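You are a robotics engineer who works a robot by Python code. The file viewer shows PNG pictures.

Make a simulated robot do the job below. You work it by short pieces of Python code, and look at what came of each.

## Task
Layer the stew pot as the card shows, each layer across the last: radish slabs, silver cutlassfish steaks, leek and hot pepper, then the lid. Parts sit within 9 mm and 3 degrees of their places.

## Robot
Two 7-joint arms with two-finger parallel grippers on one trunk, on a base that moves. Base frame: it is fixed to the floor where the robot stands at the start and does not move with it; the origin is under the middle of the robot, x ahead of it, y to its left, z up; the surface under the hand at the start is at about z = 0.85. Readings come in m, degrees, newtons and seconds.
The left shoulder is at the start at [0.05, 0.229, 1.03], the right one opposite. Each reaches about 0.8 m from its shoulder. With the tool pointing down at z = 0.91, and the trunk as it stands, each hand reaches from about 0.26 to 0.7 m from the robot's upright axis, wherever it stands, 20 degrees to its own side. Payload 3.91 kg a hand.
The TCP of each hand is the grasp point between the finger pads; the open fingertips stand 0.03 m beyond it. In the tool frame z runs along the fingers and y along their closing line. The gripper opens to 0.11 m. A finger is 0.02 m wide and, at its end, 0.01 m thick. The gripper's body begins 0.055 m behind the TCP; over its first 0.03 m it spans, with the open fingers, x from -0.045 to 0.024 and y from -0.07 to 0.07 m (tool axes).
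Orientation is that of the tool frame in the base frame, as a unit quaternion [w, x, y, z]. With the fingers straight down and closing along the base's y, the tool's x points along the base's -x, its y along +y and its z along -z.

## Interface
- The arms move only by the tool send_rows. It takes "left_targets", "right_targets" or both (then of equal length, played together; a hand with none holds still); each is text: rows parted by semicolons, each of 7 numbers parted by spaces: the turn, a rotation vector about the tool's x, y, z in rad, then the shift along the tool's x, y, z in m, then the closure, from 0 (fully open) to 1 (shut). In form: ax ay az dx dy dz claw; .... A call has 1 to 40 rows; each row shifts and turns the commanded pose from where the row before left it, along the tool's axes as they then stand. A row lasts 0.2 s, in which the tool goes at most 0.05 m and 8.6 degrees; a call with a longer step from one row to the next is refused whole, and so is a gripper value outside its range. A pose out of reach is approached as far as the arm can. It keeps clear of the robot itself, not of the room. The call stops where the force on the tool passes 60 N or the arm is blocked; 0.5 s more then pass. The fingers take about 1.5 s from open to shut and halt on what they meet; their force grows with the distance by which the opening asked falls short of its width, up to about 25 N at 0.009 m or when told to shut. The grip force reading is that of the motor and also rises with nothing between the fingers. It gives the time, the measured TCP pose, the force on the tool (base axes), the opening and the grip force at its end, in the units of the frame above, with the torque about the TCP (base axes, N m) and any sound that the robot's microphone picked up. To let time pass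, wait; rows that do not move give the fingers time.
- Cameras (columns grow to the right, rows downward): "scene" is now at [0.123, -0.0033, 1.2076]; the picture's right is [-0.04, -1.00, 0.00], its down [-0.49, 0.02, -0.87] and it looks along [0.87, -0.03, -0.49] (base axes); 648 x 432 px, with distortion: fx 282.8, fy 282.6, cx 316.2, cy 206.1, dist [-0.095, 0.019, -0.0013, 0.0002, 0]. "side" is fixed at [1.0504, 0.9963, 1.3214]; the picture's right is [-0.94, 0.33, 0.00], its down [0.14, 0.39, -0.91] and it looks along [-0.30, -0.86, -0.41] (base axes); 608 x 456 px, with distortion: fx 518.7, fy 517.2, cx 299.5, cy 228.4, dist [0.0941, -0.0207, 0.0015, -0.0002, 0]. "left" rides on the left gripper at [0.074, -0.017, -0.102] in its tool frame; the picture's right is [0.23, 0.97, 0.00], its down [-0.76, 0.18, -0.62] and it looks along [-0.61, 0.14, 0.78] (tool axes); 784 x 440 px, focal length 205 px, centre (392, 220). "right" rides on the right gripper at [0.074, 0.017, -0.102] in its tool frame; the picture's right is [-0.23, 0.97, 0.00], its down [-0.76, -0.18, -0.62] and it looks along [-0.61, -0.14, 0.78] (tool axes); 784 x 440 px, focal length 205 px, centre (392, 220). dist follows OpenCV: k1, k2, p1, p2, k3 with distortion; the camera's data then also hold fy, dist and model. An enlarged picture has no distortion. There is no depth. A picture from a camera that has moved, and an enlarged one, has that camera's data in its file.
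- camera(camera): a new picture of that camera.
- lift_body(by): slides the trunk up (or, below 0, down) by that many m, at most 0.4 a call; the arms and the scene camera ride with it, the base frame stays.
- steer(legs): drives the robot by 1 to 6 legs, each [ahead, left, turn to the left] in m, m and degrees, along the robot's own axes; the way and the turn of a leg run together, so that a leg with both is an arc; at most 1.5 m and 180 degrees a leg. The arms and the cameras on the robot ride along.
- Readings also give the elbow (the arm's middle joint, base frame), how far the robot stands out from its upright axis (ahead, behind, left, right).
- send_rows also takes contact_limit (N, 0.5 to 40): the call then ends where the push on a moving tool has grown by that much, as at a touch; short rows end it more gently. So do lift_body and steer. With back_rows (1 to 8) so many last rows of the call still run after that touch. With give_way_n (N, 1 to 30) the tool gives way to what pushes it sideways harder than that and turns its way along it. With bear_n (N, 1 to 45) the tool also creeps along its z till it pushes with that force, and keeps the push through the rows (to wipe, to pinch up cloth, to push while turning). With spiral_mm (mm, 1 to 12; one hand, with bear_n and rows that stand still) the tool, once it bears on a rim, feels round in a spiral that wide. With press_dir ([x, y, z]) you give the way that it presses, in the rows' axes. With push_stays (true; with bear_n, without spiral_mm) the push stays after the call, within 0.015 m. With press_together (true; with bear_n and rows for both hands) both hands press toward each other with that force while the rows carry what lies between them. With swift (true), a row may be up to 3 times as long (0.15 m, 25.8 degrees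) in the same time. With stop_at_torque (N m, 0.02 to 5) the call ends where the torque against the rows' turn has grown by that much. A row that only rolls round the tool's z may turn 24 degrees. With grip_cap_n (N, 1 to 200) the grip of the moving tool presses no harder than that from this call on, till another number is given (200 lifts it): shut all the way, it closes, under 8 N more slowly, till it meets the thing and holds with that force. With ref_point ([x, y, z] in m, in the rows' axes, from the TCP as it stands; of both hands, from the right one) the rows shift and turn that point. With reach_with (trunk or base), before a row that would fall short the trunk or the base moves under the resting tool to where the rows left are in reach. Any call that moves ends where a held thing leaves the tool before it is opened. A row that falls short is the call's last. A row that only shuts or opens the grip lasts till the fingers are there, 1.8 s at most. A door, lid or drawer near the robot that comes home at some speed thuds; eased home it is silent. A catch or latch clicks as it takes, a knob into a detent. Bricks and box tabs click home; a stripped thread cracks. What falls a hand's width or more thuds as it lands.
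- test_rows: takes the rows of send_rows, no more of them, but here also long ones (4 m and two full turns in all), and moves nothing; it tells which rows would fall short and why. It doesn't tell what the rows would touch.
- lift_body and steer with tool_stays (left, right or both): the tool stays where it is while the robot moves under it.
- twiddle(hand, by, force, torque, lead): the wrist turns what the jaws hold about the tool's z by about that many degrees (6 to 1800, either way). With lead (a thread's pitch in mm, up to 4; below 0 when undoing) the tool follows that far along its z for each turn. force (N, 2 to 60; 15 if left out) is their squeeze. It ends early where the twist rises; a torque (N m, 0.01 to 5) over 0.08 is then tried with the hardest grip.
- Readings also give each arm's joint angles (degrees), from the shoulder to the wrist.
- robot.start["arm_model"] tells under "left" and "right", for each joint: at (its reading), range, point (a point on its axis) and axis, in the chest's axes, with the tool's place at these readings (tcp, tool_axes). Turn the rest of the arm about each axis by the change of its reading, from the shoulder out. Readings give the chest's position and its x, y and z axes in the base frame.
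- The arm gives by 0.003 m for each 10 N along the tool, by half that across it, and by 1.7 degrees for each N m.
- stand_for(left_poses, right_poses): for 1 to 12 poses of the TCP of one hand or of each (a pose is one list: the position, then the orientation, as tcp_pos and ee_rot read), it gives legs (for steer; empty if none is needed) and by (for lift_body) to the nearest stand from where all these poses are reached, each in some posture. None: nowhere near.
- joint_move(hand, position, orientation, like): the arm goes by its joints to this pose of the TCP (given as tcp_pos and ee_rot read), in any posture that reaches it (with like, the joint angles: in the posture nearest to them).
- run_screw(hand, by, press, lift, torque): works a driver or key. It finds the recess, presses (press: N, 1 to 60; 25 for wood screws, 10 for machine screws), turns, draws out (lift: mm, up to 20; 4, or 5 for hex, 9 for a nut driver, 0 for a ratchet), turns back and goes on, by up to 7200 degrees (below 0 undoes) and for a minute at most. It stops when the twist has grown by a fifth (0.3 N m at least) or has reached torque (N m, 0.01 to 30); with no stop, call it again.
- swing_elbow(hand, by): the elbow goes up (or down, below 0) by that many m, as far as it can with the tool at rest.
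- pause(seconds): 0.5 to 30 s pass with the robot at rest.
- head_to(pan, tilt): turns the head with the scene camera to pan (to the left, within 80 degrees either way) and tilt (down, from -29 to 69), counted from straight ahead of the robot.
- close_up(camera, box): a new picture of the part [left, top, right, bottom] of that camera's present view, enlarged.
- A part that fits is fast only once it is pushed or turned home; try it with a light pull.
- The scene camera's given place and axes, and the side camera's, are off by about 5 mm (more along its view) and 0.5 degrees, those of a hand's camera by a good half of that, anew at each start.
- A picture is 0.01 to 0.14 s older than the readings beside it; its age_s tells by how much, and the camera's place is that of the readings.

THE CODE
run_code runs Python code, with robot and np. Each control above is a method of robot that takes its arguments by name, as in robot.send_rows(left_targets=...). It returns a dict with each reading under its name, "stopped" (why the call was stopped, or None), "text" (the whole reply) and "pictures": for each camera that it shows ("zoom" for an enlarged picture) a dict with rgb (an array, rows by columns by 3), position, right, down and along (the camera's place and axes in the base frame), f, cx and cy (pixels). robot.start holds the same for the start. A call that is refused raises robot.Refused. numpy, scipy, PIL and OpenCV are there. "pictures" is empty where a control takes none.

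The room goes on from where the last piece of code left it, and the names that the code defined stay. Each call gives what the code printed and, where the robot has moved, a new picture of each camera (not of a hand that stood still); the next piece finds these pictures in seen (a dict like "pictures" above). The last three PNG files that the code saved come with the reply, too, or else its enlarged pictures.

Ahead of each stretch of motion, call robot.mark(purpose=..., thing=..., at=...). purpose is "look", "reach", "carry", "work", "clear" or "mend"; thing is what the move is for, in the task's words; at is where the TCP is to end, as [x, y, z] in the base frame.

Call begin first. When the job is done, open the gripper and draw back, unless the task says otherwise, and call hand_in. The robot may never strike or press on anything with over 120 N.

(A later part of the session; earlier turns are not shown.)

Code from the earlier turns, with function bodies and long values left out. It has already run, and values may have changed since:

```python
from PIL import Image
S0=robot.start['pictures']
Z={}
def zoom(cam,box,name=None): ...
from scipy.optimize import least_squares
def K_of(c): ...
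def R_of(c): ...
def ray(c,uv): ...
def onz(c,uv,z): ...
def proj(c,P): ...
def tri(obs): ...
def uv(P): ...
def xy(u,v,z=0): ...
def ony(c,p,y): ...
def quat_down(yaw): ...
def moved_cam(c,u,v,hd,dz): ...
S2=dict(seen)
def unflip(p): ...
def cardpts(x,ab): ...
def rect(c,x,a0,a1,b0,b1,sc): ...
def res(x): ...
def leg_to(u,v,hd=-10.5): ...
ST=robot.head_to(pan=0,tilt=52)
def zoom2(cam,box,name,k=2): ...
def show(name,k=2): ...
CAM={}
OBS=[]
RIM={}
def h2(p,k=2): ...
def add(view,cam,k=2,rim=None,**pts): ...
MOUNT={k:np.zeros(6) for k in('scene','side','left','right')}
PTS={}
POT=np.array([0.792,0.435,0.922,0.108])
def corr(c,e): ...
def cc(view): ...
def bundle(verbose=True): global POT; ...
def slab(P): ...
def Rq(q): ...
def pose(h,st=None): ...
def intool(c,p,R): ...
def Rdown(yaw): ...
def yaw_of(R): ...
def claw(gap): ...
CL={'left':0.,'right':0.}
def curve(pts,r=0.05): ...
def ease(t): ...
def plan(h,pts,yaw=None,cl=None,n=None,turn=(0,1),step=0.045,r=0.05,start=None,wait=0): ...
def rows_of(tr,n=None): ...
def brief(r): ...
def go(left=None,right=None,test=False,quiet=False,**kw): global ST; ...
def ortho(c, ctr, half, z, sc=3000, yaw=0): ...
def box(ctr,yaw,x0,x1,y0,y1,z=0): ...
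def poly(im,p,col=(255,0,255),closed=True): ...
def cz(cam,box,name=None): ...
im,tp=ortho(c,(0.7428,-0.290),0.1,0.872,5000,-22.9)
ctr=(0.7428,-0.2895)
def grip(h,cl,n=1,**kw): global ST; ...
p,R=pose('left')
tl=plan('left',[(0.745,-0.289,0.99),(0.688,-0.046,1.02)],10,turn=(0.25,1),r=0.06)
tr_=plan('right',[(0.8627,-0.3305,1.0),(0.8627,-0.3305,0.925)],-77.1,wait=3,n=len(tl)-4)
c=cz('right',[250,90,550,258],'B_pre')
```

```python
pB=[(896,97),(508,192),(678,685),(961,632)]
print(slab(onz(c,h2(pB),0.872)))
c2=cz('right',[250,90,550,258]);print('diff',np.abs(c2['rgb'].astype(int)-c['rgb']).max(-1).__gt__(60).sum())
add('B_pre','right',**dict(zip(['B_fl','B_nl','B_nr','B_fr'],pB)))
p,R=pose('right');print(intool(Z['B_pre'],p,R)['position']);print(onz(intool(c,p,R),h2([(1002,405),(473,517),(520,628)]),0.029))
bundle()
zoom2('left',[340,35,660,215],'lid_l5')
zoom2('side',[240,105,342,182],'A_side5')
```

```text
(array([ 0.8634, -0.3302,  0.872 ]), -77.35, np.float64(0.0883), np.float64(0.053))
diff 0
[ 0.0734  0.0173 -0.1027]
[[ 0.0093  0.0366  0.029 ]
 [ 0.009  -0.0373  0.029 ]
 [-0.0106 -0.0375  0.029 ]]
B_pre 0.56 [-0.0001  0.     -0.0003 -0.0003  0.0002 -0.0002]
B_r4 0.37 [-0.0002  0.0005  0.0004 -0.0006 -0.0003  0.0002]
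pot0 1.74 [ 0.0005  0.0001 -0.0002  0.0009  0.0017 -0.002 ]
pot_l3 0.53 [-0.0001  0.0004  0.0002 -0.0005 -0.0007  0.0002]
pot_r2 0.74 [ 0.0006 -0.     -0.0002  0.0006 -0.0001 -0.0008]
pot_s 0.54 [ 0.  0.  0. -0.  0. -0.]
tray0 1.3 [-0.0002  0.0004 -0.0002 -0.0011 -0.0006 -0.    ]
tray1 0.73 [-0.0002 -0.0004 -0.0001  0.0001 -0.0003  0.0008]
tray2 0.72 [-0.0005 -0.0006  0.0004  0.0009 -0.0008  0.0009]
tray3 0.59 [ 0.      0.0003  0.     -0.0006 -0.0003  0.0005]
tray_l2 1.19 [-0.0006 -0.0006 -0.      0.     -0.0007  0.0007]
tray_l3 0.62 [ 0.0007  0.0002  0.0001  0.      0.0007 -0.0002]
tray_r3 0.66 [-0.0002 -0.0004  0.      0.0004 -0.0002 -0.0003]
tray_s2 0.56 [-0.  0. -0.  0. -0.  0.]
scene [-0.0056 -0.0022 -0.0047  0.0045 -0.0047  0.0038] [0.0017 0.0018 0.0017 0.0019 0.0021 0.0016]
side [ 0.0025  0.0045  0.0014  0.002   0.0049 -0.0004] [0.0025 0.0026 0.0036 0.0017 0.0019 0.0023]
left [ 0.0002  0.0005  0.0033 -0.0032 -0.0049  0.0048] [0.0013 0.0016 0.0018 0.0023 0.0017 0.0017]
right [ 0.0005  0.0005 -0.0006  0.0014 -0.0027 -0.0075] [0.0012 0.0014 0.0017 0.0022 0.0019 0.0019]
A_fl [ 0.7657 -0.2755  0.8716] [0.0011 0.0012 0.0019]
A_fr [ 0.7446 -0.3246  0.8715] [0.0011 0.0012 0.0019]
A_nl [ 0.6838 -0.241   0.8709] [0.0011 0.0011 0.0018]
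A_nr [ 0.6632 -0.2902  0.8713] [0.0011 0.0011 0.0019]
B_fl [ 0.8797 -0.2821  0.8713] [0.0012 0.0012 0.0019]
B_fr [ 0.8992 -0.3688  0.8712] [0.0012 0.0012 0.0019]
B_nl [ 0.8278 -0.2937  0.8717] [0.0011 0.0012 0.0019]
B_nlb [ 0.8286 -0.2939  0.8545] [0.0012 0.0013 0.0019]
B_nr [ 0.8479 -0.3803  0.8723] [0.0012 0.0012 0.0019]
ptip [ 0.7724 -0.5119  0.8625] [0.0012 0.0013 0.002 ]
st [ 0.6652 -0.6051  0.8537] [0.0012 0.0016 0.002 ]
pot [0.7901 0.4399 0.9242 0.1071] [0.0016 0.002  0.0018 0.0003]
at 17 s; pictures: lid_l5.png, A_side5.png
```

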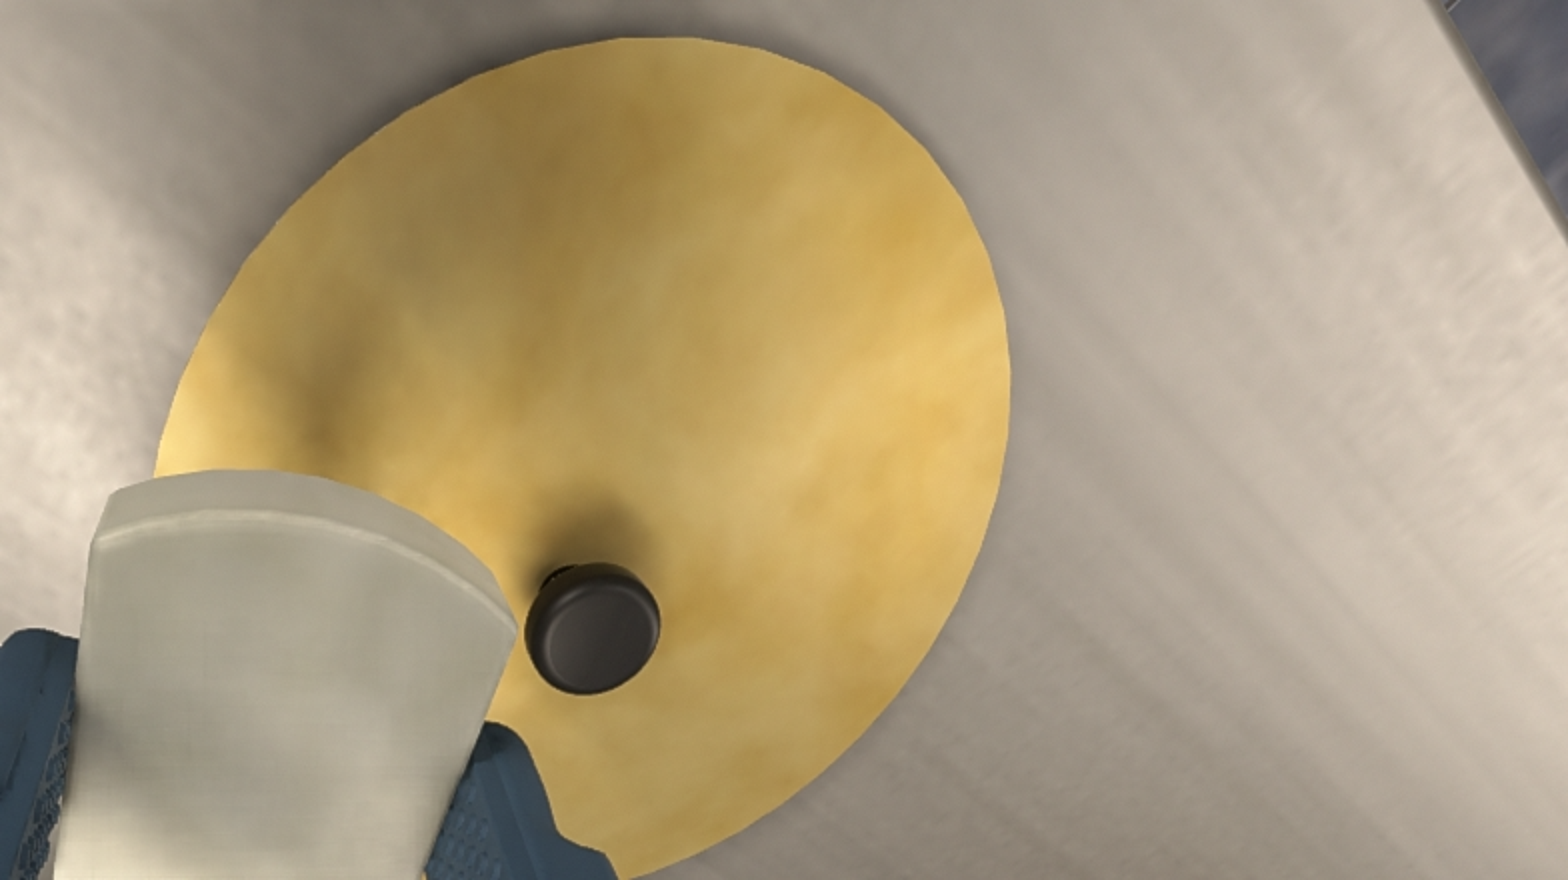

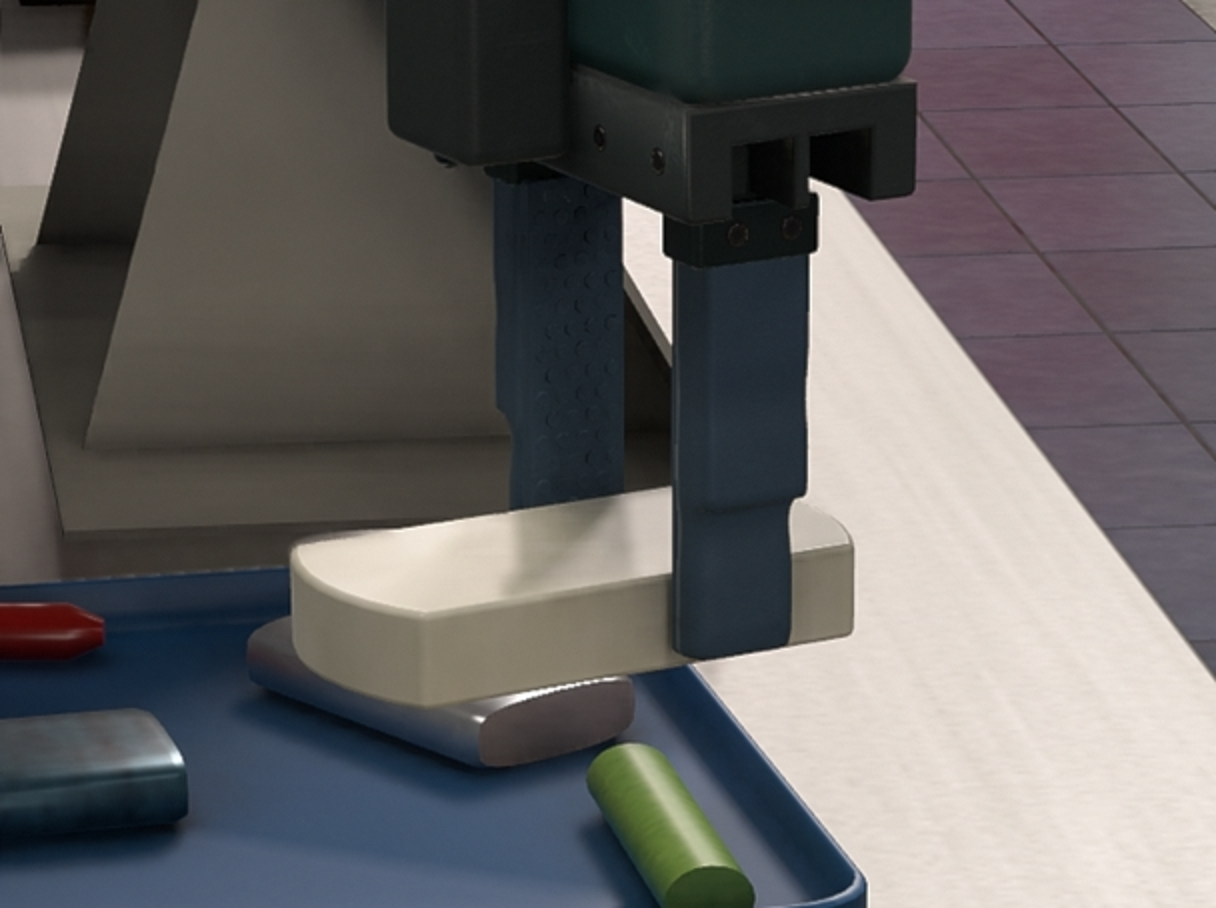

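```python
go(right=plan('right',[(0.8632,-0.3306,0.888)],-77.3,n=4))
c=cz('right',[250,90,550,258],'B_in')
p,R=pose('right')
im,tp=ortho(c,p,0.08,0.872,5000,yaw_of(R));poly(im,tp(box(p,yaw_of(R),-.0443,.0443,-.0266,.0266)),(0,255,0));Image.fromarray(im).save('o.png')
```

```text
t 18.4 stopped None chest [0.2848, -0.1539, 1.1793]
left [0.6895, -0.0451, 1.0207] yaw 10.0 z [-0.004  -0.0003] F [0.0, 0.3, -0.9] gap 0.0516 14.3 
   q [109.1, 48.7, -105.8, 121.0, -79.7, 82.6, -90.2] elb [0.6203, 0.2442, 1.2477]
right [0.8634, -0.3309, 0.8881] yaw -77.1 z [-0.0038  0.0081] F [-0.4, 0.0, -0.1] gap 0.072 0.0 
   q [86.7, 4.6, -109.7, 42.8, -76.8, 74.2, -76.0] elb [0.5961, -0.4474, 1.1534]
>> right joints allow a turn about the tool's z of: [250.0, -90.0]
at 18 s; pictures: scene, right, side, o.png
```

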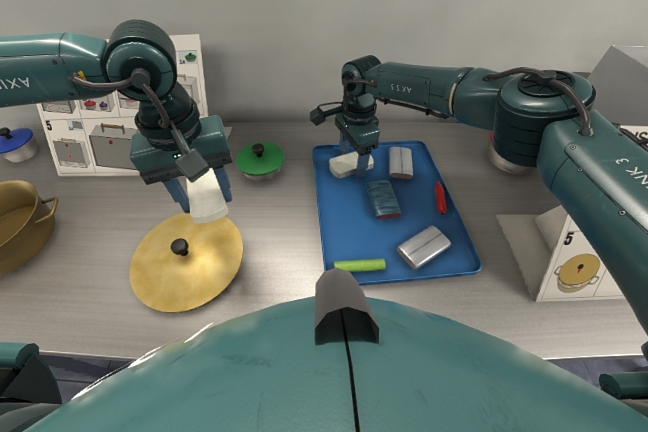

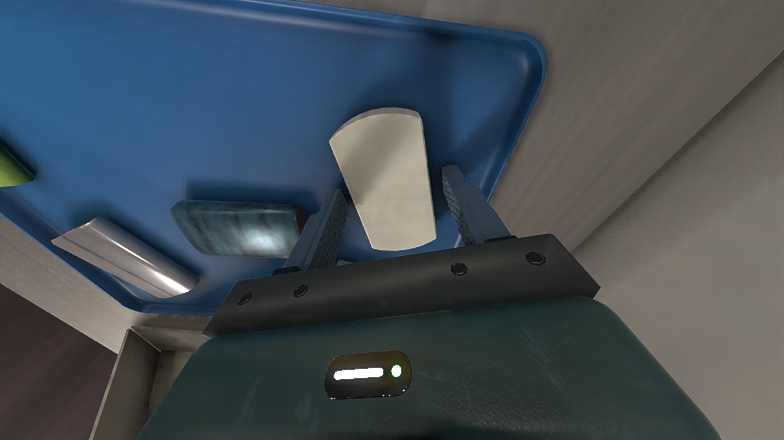

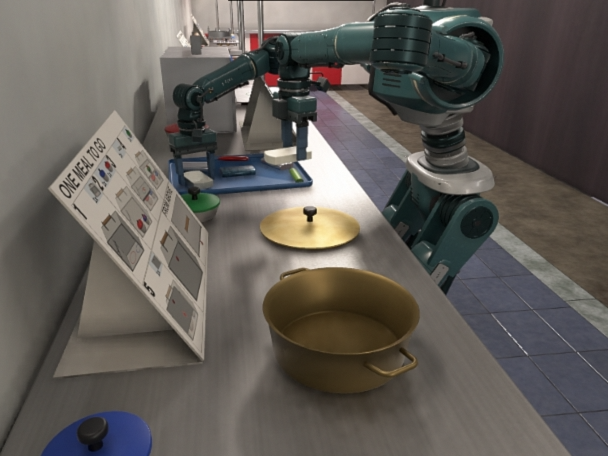

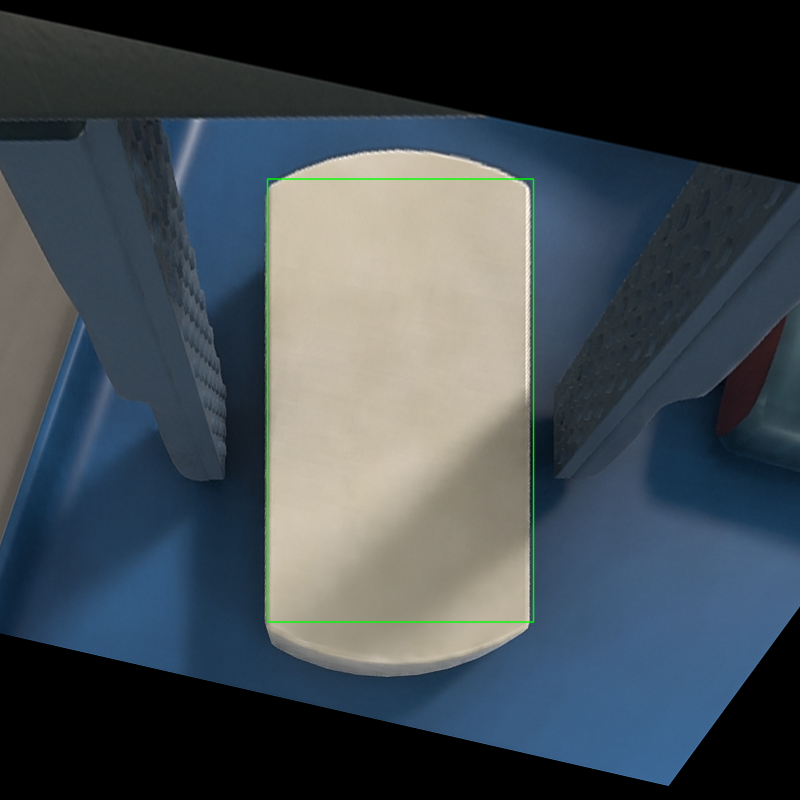

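```python
grip('right',1,grip_cap_n=15)
cB=cz('right',[250,90,550,258],'B_in');pB_in=pose('right')
robot.mark(purpose='carry',thing='radish slabs',at=[0.796,0.406,0.888])
go(right=plan('right',[(0.863,-0.331,0.98),(0.72,-0.30,1.02)],10,turn=(0.12,1),r=0.06))
for zz in(0.05,0.15,0.3,0.5):print(zz,onz(S0['left'],[(400,3),(435,10)],zz),onz(S2['left'],[(412,1),(428,3)],zz))
Image.fromarray(np.vstack([S0['left']['rgb'][:40,300:600],S2['left']['rgb'][:40,300:600]])).resize((1200,320)).save('o.png')
print('leg',uv(tri([(corr(S0['scene'],MOUNT['scene']),(140,403)),(corr(S0['right'],MOUNT['right']),(589,86)),(corr(S0['left'],MOUNT['left']),(478,154)),(corr(S2['left'],MOUNT['left']),(469,147))])[0]))
```

```text
t 19.5 stopped None chest [0.2848, -0.1539, 1.1793]
left [0.6895, -0.0451, 1.0207] yaw 10.0 z [-0.004  -0.0003] F [-0.6, -0.5, -1.3] gap 0.0516 13.2 
   q [109.1, 48.7, -105.8, 121.0, -79.7, 82.6, -90.2] elb [0.6203, 0.2442, 1.2477]
right [0.8644, -0.3317, 0.8873] yaw -77.5 z [-0.005   0.0066] F [-0.6, 0.5, -0.3] gap 0.0516 13.8 
   q [86.7, 4.7, -109.7, 42.8, -76.8, 74.2, -75.6] elb [0.5961, -0.4474, 1.1534]
>> right joints allow a turn about the tool's z of: [250.0, -90.0]
t 24.2 stopped None chest [0.2848, -0.1539, 1.1793]
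left [0.6895, -0.0452, 1.0207] yaw 10.0 z [-0.004  -0.0003] F [0.4, 0.2, -0.5] gap 0.0516 13.4 
   q [109.1, 48.7, -105.8, 121.0, -79.7, 82.6, -90.2] elb [0.6203, 0.2442, 1.2477]
right [0.7191, -0.2992, 1.0208] yaw 10.3 z [-0.0034 -0.0063] F [-0.1, 0.4, -1.3] gap 0.0516 13.2 
   q [103.5, 24.7, -101.8, 96.6, -78.5, 83.1, -130.5] elb [0.5527, -0.5459, 1.2447]
>> right joints allow a turn about the tool's z of: [320.0, -40.0]
0.05 [[0.1568 0.0987 0.05  ]
 [0.1435 0.2402 0.05  ]] [[0.1186 0.1474 0.05  ]
 [0.1082 0.2185 0.05  ]]
0.15 [[0.1712 0.0993 0.15  ]
 [0.1591 0.2286 0.15  ]] [[0.1343 0.1442 0.15  ]
 [0.1247 0.2099 0.15  ]]
0.3 [[0.1928 0.1    0.3   ]
 [0.1824 0.2112 0.3   ]] [[0.1578 0.1394 0.3   ]
 [0.1494 0.197  0.3   ]]
0.5 [[0.2217 0.1011 0.5   ]
 [0.2135 0.188  0.5   ]] [[0.1892 0.133  0.5   ]
 [0.1824 0.1798 0.5   ]]
leg [0.5321 0.8142 0.015 ]
at 24 s; pictures: scene, right, side, o.png
```

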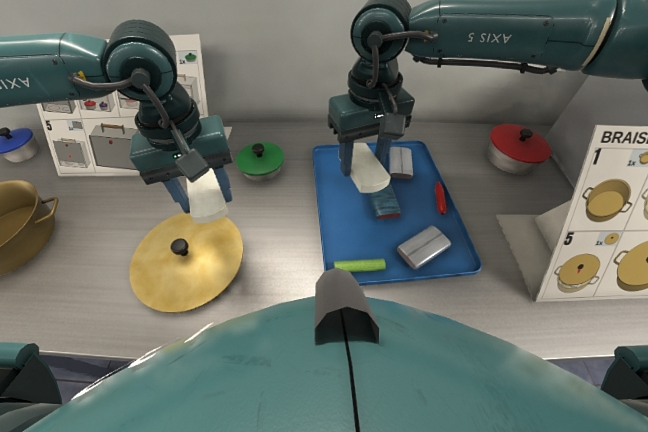

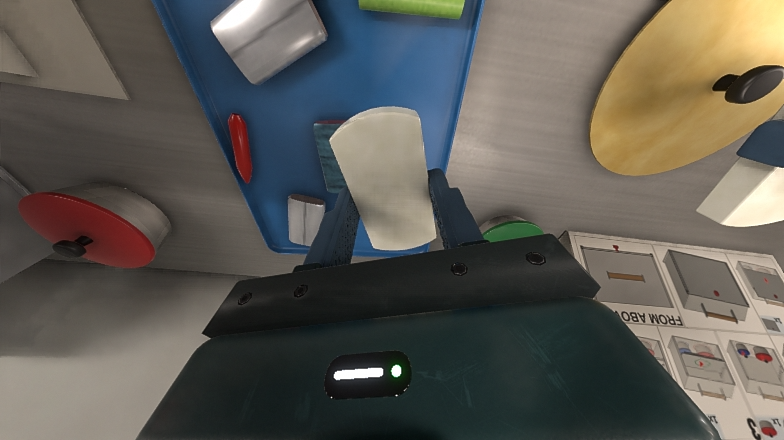

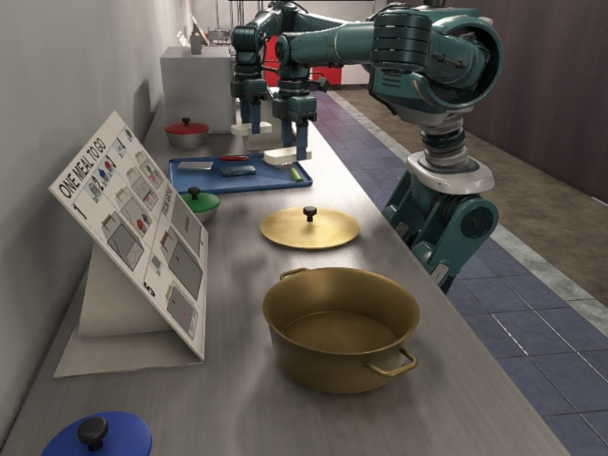

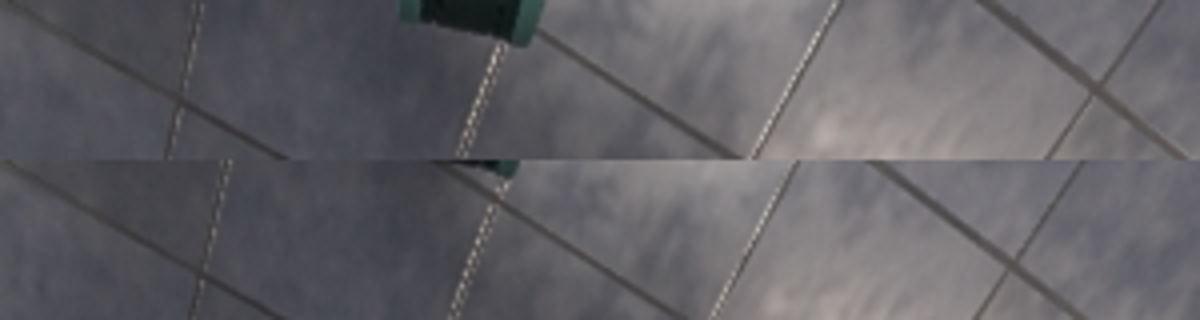

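```python
zoom2('right',[560,0,784,180],'lid_r6',1)
ST=robot.steer(legs=[leg_to(0.305,0.43,-10.0)]);brief(ST);print(ST['robot x, y, heading'])
zoom2('left',[215,35,585,243],'pot_l7')
zoom2('scene',[115,180,335,327],'pot7')
zoom2('right',[500,0,784,230],'pot_r7')
```

```text
t 29.1 stopped None chest [0.3822, 0.3611, 1.1802]
left [0.7866, 0.4631, 1.0208] yaw 9.2 z [ 0.0061 -0.0015] F [-0.1, 0.6, -0.2] gap 0.0516 14.0 
   q [109.1, 48.8, -105.8, 121.3, -80.2, 82.4, -89.9] elb [0.7179, 0.7542, 1.2496]
right [0.815, 0.2086, 1.0214] yaw 9.5 z [-0.0017 -0.0042] F [0.4, -0.9, -0.6] gap 0.0516 13.4 
   q [103.5, 24.7, -101.8, 96.5, -78.5, 83.1, -130.5] elb [0.6451, -0.0357, 1.2443]
[0.3806, 0.361, -10.7]
at 29 s; pictures: scene, right, left, side, pot_l7.png, pot7.png, pot_r7.png
```

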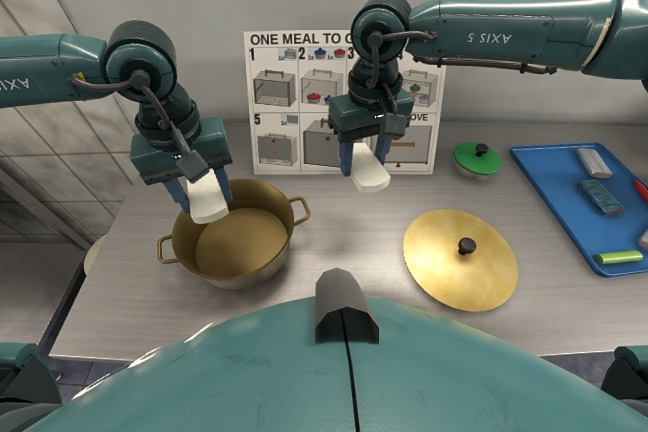

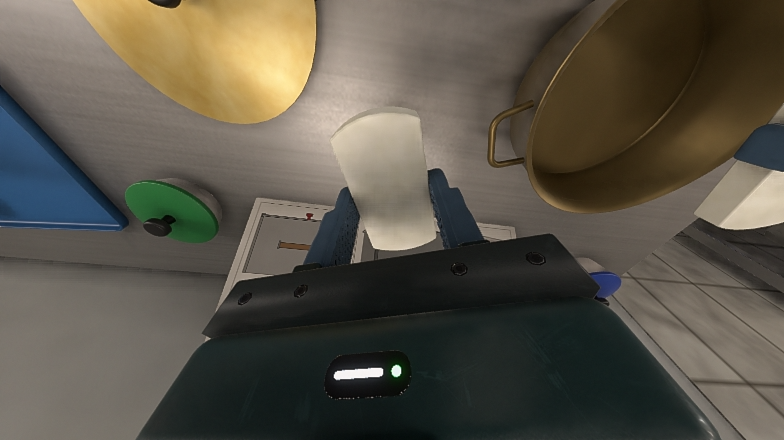

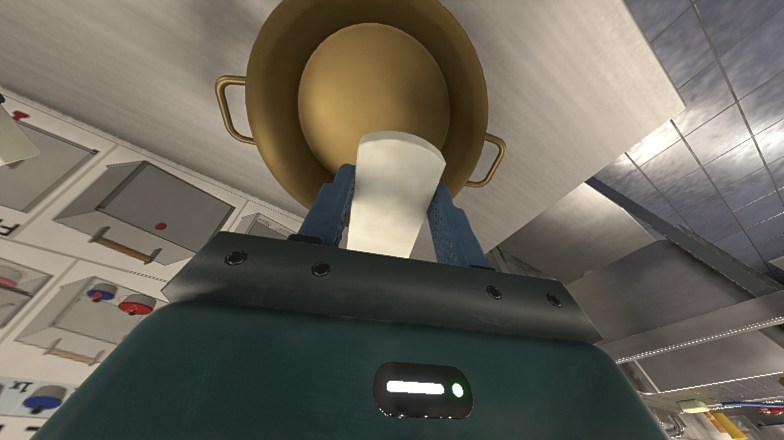

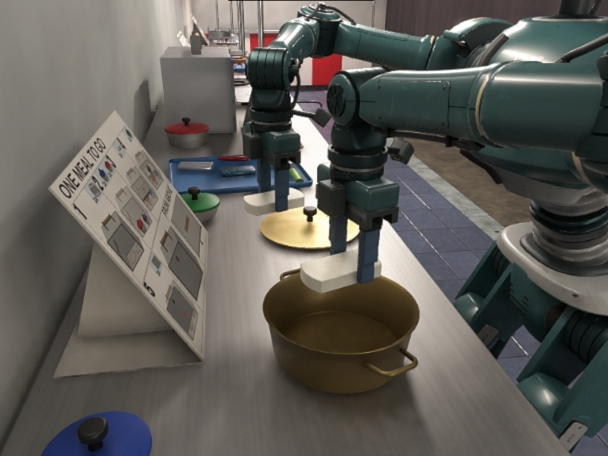

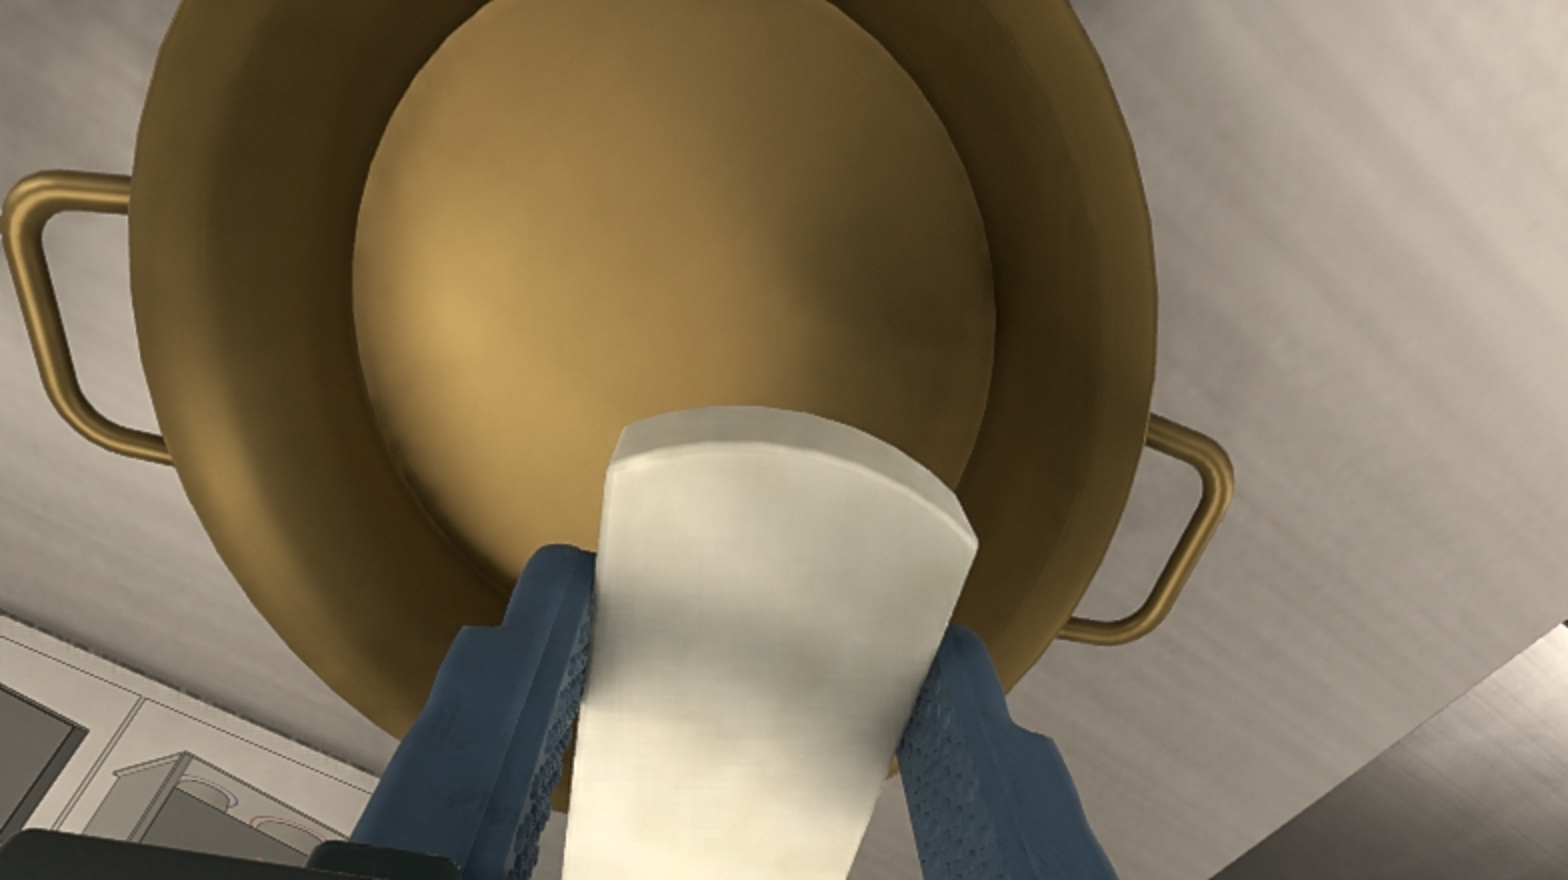

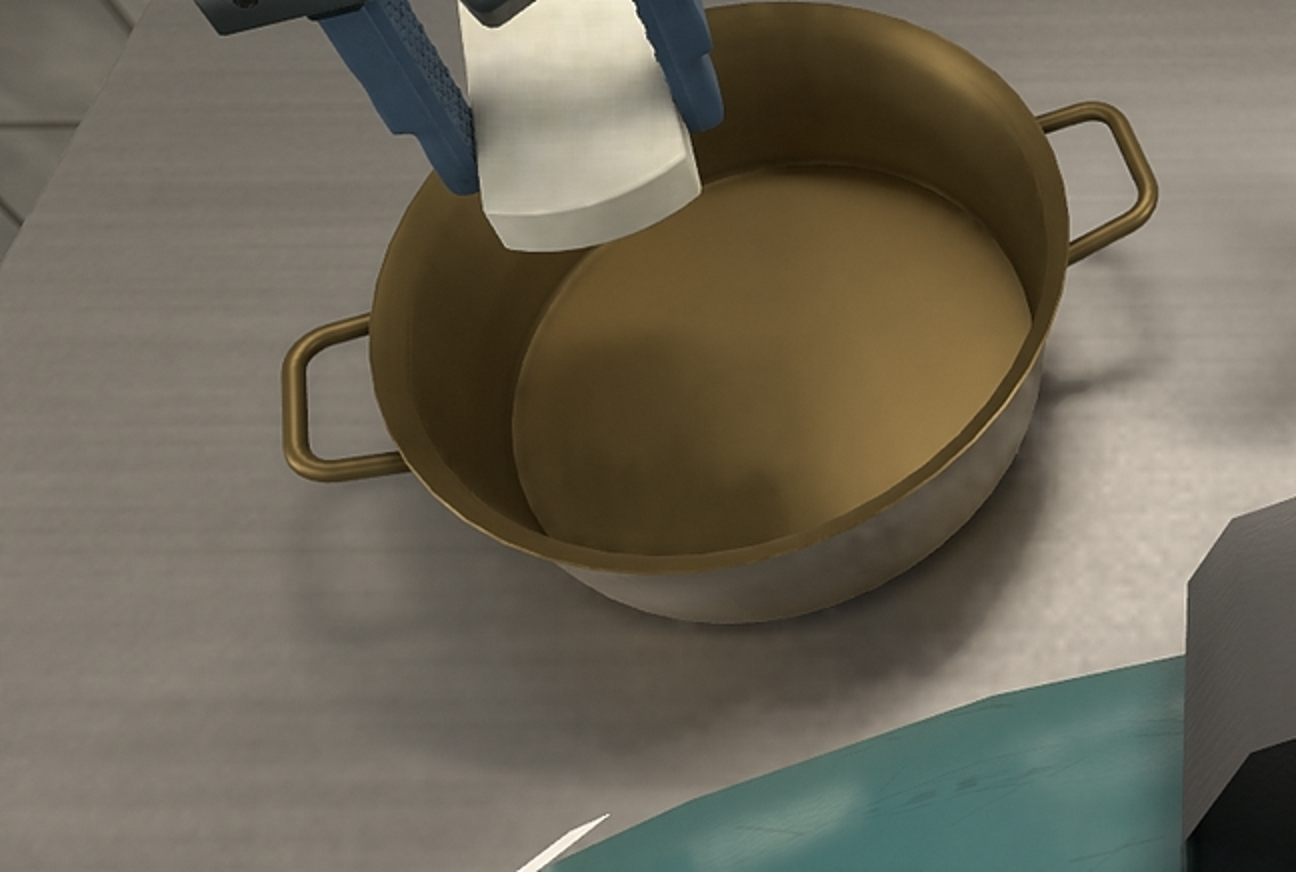

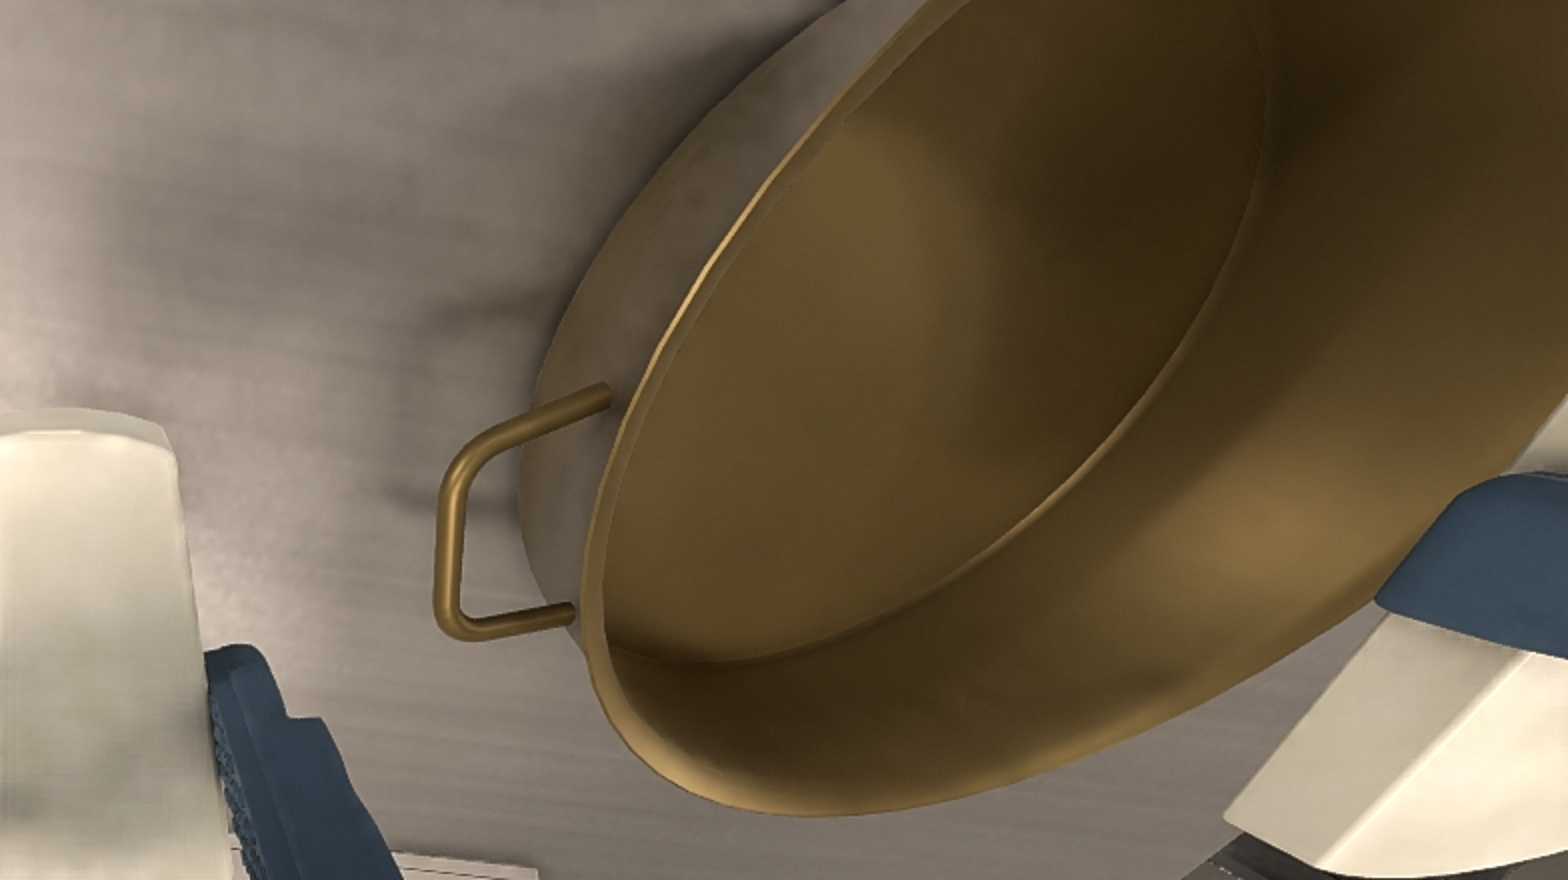

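```python
add('pot_l7','left',rim=[(160,50),(132,170),(130,280),(150,390),(200,522),(280,642),(380,730),(1095,50),(1140,180),(1158,300),(1147,430),(1110,550),(1050,650)],HRn=(29,200),HRf=(84,421),HLn=(1212,460),HLf=(1140,624))
add('pot7','scene',rim=[(410,202),(375,290),(375,400),(430,491),(530,553),(650,575),(780,561),(900,502),(1000,413),(1062,290),(1060,170),(1000,74),(900,17),(780,2)],HRn=(1143,208),HRf=(1107,113),HLn=(303,464),HLf=(301,349))
add('pot_r7','right',rim=[(900,28),(800,140),(700,271),(620,428),(584,580),(600,700),(680,787),(820,816),(1000,788),(1200,699),(1350,613),(1540,428)],HRn=(466,460),HRf=(454,625))
bundle()
d=PTS['HLn']+PTS['HLf']-PTS['HRn']-PTS['HRf'];print('yaw',np.degrees(np.arctan2(d[1],d[0]))-90,sum(PTS[k] for k in('HLn','HLf','HRn','HRf'))/4)
fl={'pot_l7':[(420,70),(365,190),(353,290),(375,415),(440,525),(880,37),(960,165),(996,300),(975,440)],'pot7':[(514,430),(535,515),(530,335),(570,270),(800,165),(920,185),(1000,252)],'pot_r7':[(1265,150),(1200,310),(1050,500),(900,610),(700,664)]}
s=least_squares(lambda x:np.concatenate([np.linalg.norm(onz(cc(k),h2(p),x[2])[:,:2]-x[:2],axis=1)-x[3] for k,p in fl.items()]),[0.79,0.44,0.855,0.09]);print('floor',s.x,s.fun.std())
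PY=np.degrees(np.arctan2(d[1],d[0]))-90
ims=[]
for k in('pot_l7','pot7'):
    im,tp=ortho(cc(k),POT[:2],0.15,PTS['HLn'][2],3000,PY)
    poly(im,tp(box(POT,PY,-.027,.027,-.1365,.1365)),(0,255,0));ims.append(im)
Image.fromarray(np.hstack(ims)).save('o.png')
```

```text
B_pre 0.58 [-0.0001 -0.0003 -0.0005 -0.0001  0.0002 -0.0002]
B_r4 0.41 [-0.0004  0.0005  0.0009 -0.0008 -0.0006  0.0001]
pot0 1.79 [ 0.0004 -0.0002 -0.0005  0.0012  0.0012 -0.0017]
pot7 1.05 [-0.0001  0.0002  0.0008 -0.0001 -0.0001 -0.0006]
pot_l3 0.58 [-0.0001  0.0004 -0.0003 -0.0004 -0.0001  0.0002]
pot_l7 0.86 [ 0.0004 -0.0005  0.0009  0.0004  0.0001  0.0014]
pot_r2 0.88 [ 0.0007  0.0001  0.0002 -0.0003 -0.0012 -0.0011]
pot_r7 2.19 [-0.0007  0.0003 -0.0012  0.002   0.0014  0.0002]
pot_s 0.5 [ 0.  0.  0. -0.  0. -0.]
tray0 1.31 [-0.      0.0003 -0.0002 -0.0009 -0.0003 -0.0001]
tray1 0.75 [-0.0003 -0.0004 -0.0002  0.0001 -0.0003  0.0009]
tray2 0.71 [-0.0005 -0.0005  0.0002  0.0006 -0.0008  0.001 ]
tray3 0.6 [ 0.0001  0.0005 -0.0002 -0.0007 -0.      0.0007]
tray_l2 1.2 [-0.0007 -0.0002 -0.0001 -0.0005 -0.0011 -0.0001]
tray_l3 0.64 [ 0.0006  0.0003 -0.0003  0.0001  0.0004 -0.0005]
tray_r3 0.7 [ 0.0002 -0.0003  0.0005  0.0001  0.0001  0.    ]
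tray_s2 0.56 [ 0.  0. -0.  0.  0.  0.]
scene [-0.0066 -0.0014 -0.004   0.0054 -0.0043  0.0039] [0.0015 0.0017 0.0015 0.0017 0.0019 0.0015]
side [ 0.0021  0.0037  0.0008  0.0018  0.0061 -0.0007] [0.0019 0.0021 0.0026 0.0015 0.0016 0.0021]
left [ 0.0007  0.      0.0037 -0.003  -0.0049  0.0064] [0.0011 0.0014 0.0015 0.0021 0.0015 0.0015]
right [-0.0011  0.0015 -0.0014  0.006  -0.0002 -0.006 ] [0.001  0.0013 0.0015 0.002  0.0017 0.0017]
A_fl [ 0.7646 -0.2747  0.8723] [0.001  0.001  0.0017]
A_fr [ 0.7435 -0.3236  0.8723] [0.001  0.001  0.0017]
A_nl [ 0.6828 -0.2401  0.8717] [0.001  0.001  0.0017]
A_nr [ 0.6622 -0.2892  0.8721] [0.001  0.001  0.0017]
B_fl [ 0.8786 -0.2813  0.872 ] [0.0011 0.001  0.0017]
B_fr [ 0.898  -0.3681  0.8718] [0.0011 0.0011 0.0018]
B_nl [ 0.8266 -0.2929  0.8724] [0.0011 0.001  0.0017]
B_nlb [ 0.8275 -0.2931  0.8552] [0.0011 0.0011 0.0018]
B_nr [ 0.8467 -0.3794  0.8729] [0.0011 0.0011 0.0018]
HLf [0.7844 0.5714 0.9149] [0.0017 0.002  0.0029]
HLn [0.7439 0.5637 0.9119] [0.0013 0.0017 0.0025]
HRf [0.8334 0.3144 0.9108] [0.0011 0.0011 0.0018]
HRn [0.7901 0.3076 0.9107] [0.0011 0.0011 0.0018]
ptip [ 0.7711 -0.5108  0.8632] [0.0011 0.0012 0.0019]
st [ 0.664  -0.6033  0.8546] [0.0012 0.0014 0.0019]
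pot [0.7897 0.4403 0.925  0.1072] [0.0011 0.0012 0.0016 0.0002]
yaw 10.513682504596915 [0.7879 0.4393 0.9121]
floor [0.7883 0.4403 0.8573 0.0883] 0.0007110198259044741
at 29 s; pictures: o.png
```

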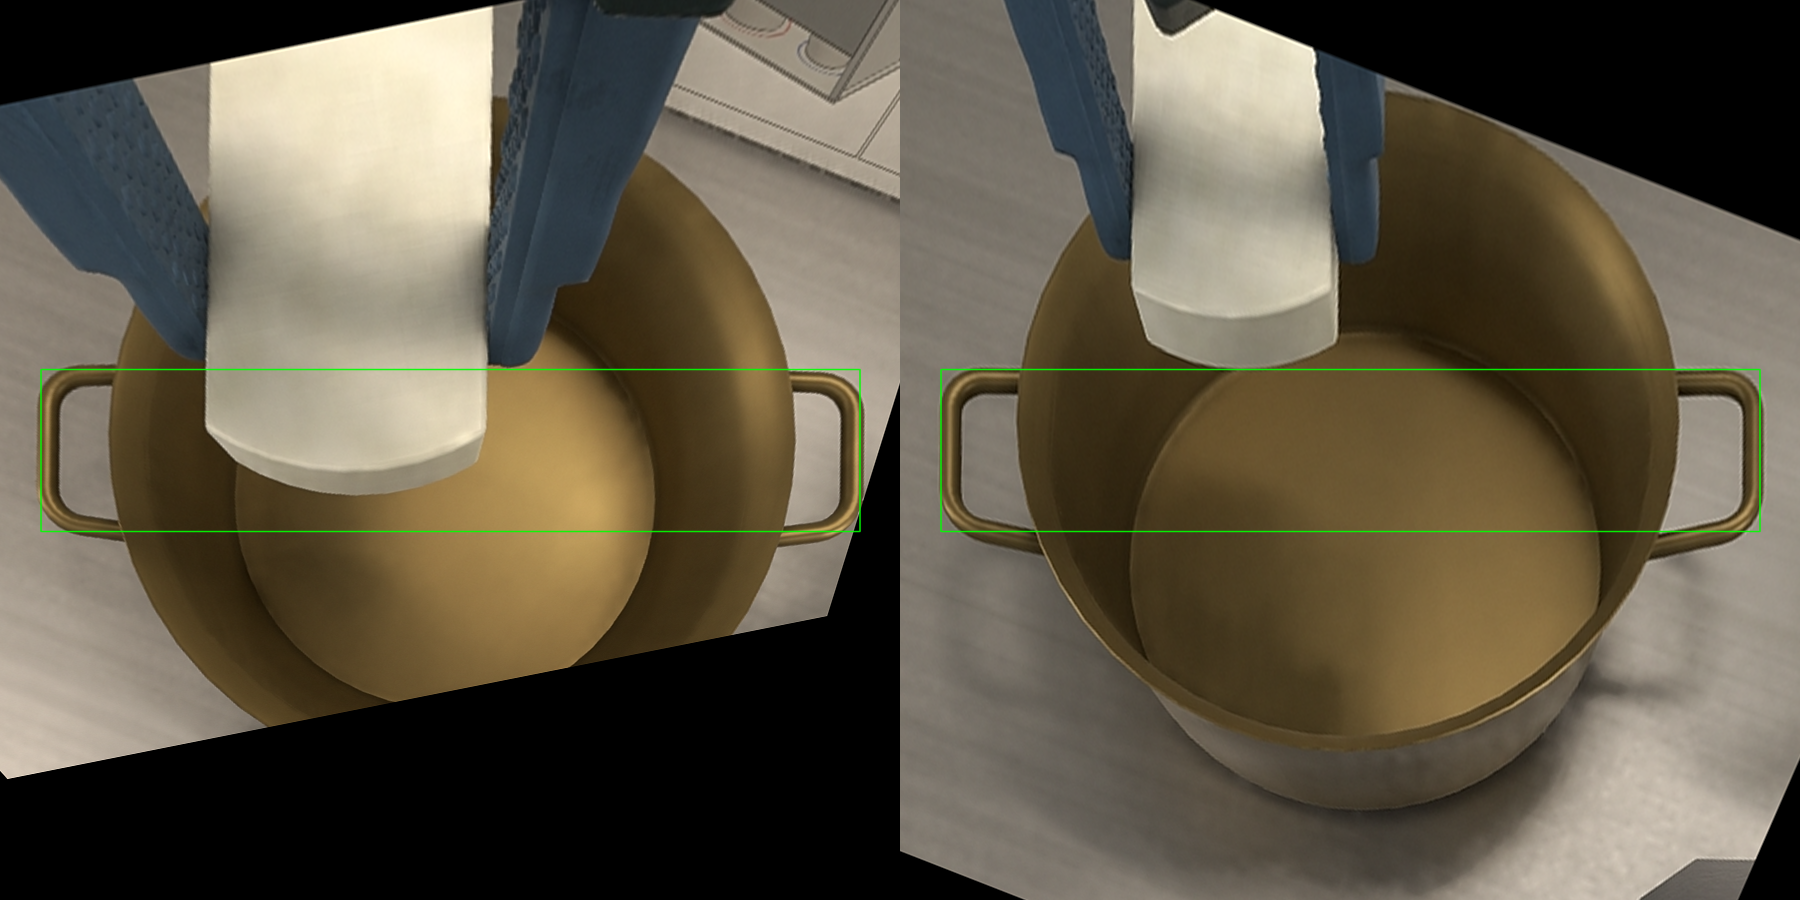

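```python
RIM['pot_r7']=RIM['pot_r7'][5:11];RIM.pop('pot0');CAM.pop('pot0');bundle(False);print(MOUNT)
PY=10.2;PC=np.array([0.7892,0.4401,0])
def potxy(fw,lf,z):
    a=np.radians(PY);return PC+np.array([fw*np.cos(a)-lf*np.sin(a),fw*np.sin(a)+lf*np.cos(a),z])
def inpot(P):
    a=np.radians(PY);d=np.array(P)-PC;return np.stack([d[...,0]*np.cos(a)+d[...,1]*np.sin(a),-d[...,0]*np.sin(a)+d[...,1]*np.cos(a),d[...,2]],-1)
CT={'left':np.array([0.0735,-0.0173,-0.1022]),'right':np.array([0.0735,0.0173,-0.1022])}
p,R=pose('left');c=intool(corr(Z['pot_l7'],MOUNT['left']),p,R);print('cam in tool',intool(Z['pot_l7'],p,R)['position'],intool(Z['pot_l7'],p,R)['along'])
print(onz(c,h2([(977,547),(608,468),(563,875),(848,875)]),0.015))
a=potxy(-0.017,0.0345,0.895);print(a)
robot.mark(purpose='carry',thing='radish slab',at=potxy(-0.017,0.0345,0.888).tolist())
go(left=plan('left',[potxy(-0.017,0.0345,0.96),potxy(-0.017,0.0345,0.897)],PY,n=7))
c=cz('left',[130,0,650,292],'A_pot');show('A_pot')
ims=[]
p,R=pose('left')
im,tp=ortho(c,PC,0.15,0.925,3000,PY);poly(im,tp([potxy(0.107*np.cos(t),0.107*np.sin(t),0) for t in np.linspace(0,6.283,90)]),(0,255,0));ims.append(im)
im,tp=ortho(c,PC,0.09,p[2]-0.015,5000,PY);poly(im,tp(box(potxy(0,0.0345,0),PY,-.0443,.0443,-.0266,.0266)),(0,255,0));ims.append(im)
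Image.fromarray(np.hstack(ims)).save('o.png')
```

```text
pot [0.7898 0.4398 0.9251 0.1073] [0.0011 0.0012 0.0017 0.0002]
{'scene': array([-0.005 , -0.0027, -0.0034,  0.0028, -0.0067,  0.0058]), 'side': array([ 0.0016,  0.002 ,  0.    , -0.    ,  0.0061, -0.0019]), 'left': array([-0.0003,  0.0001,  0.0039, -0.0032, -0.0035,  0.0067]), 'right': array([-0.0002, -0.0001, -0.0005,  0.002 , -0.0014, -0.0057])}
cam in tool [ 0.0729 -0.0181 -0.1031] [-0.6071  0.141   0.7821]
[[ 0.0284  0.0241  0.015 ]
 [ 0.0281 -0.0274  0.015 ]
 [-0.0486 -0.0266  0.015 ]
 [-0.037   0.025   0.015 ]]
[0.7664 0.471  0.895 ]
t 31.3 stopped None chest [0.3821, 0.3606, 1.1801]
left [0.7674, 0.4704, 0.8997] yaw 10.2 z [ 0.0022 -0.0018] F [0.6, -0.9, -0.8] gap 0.0516 13.6 
   q [95.5, 47.9, -115.4, 123.3, -99.1, 70.3, -82.9] elb [0.7318, 0.75, 1.1911]
right [0.8149, 0.2082, 1.0214] yaw 9.5 z [-0.0017 -0.0042] F [0.8, 0.3, -0.3] gap 0.0516 13.1 
   q [103.5, 24.8, -101.8, 96.5, -78.4, 83.1, -130.5] elb [0.6451, -0.0357, 1.2443]
>> left joints allow a turn about the tool's z of: [90.0, -260.0]
at 31 s; pictures: scene, left, side, A_pot.png, o.png
```

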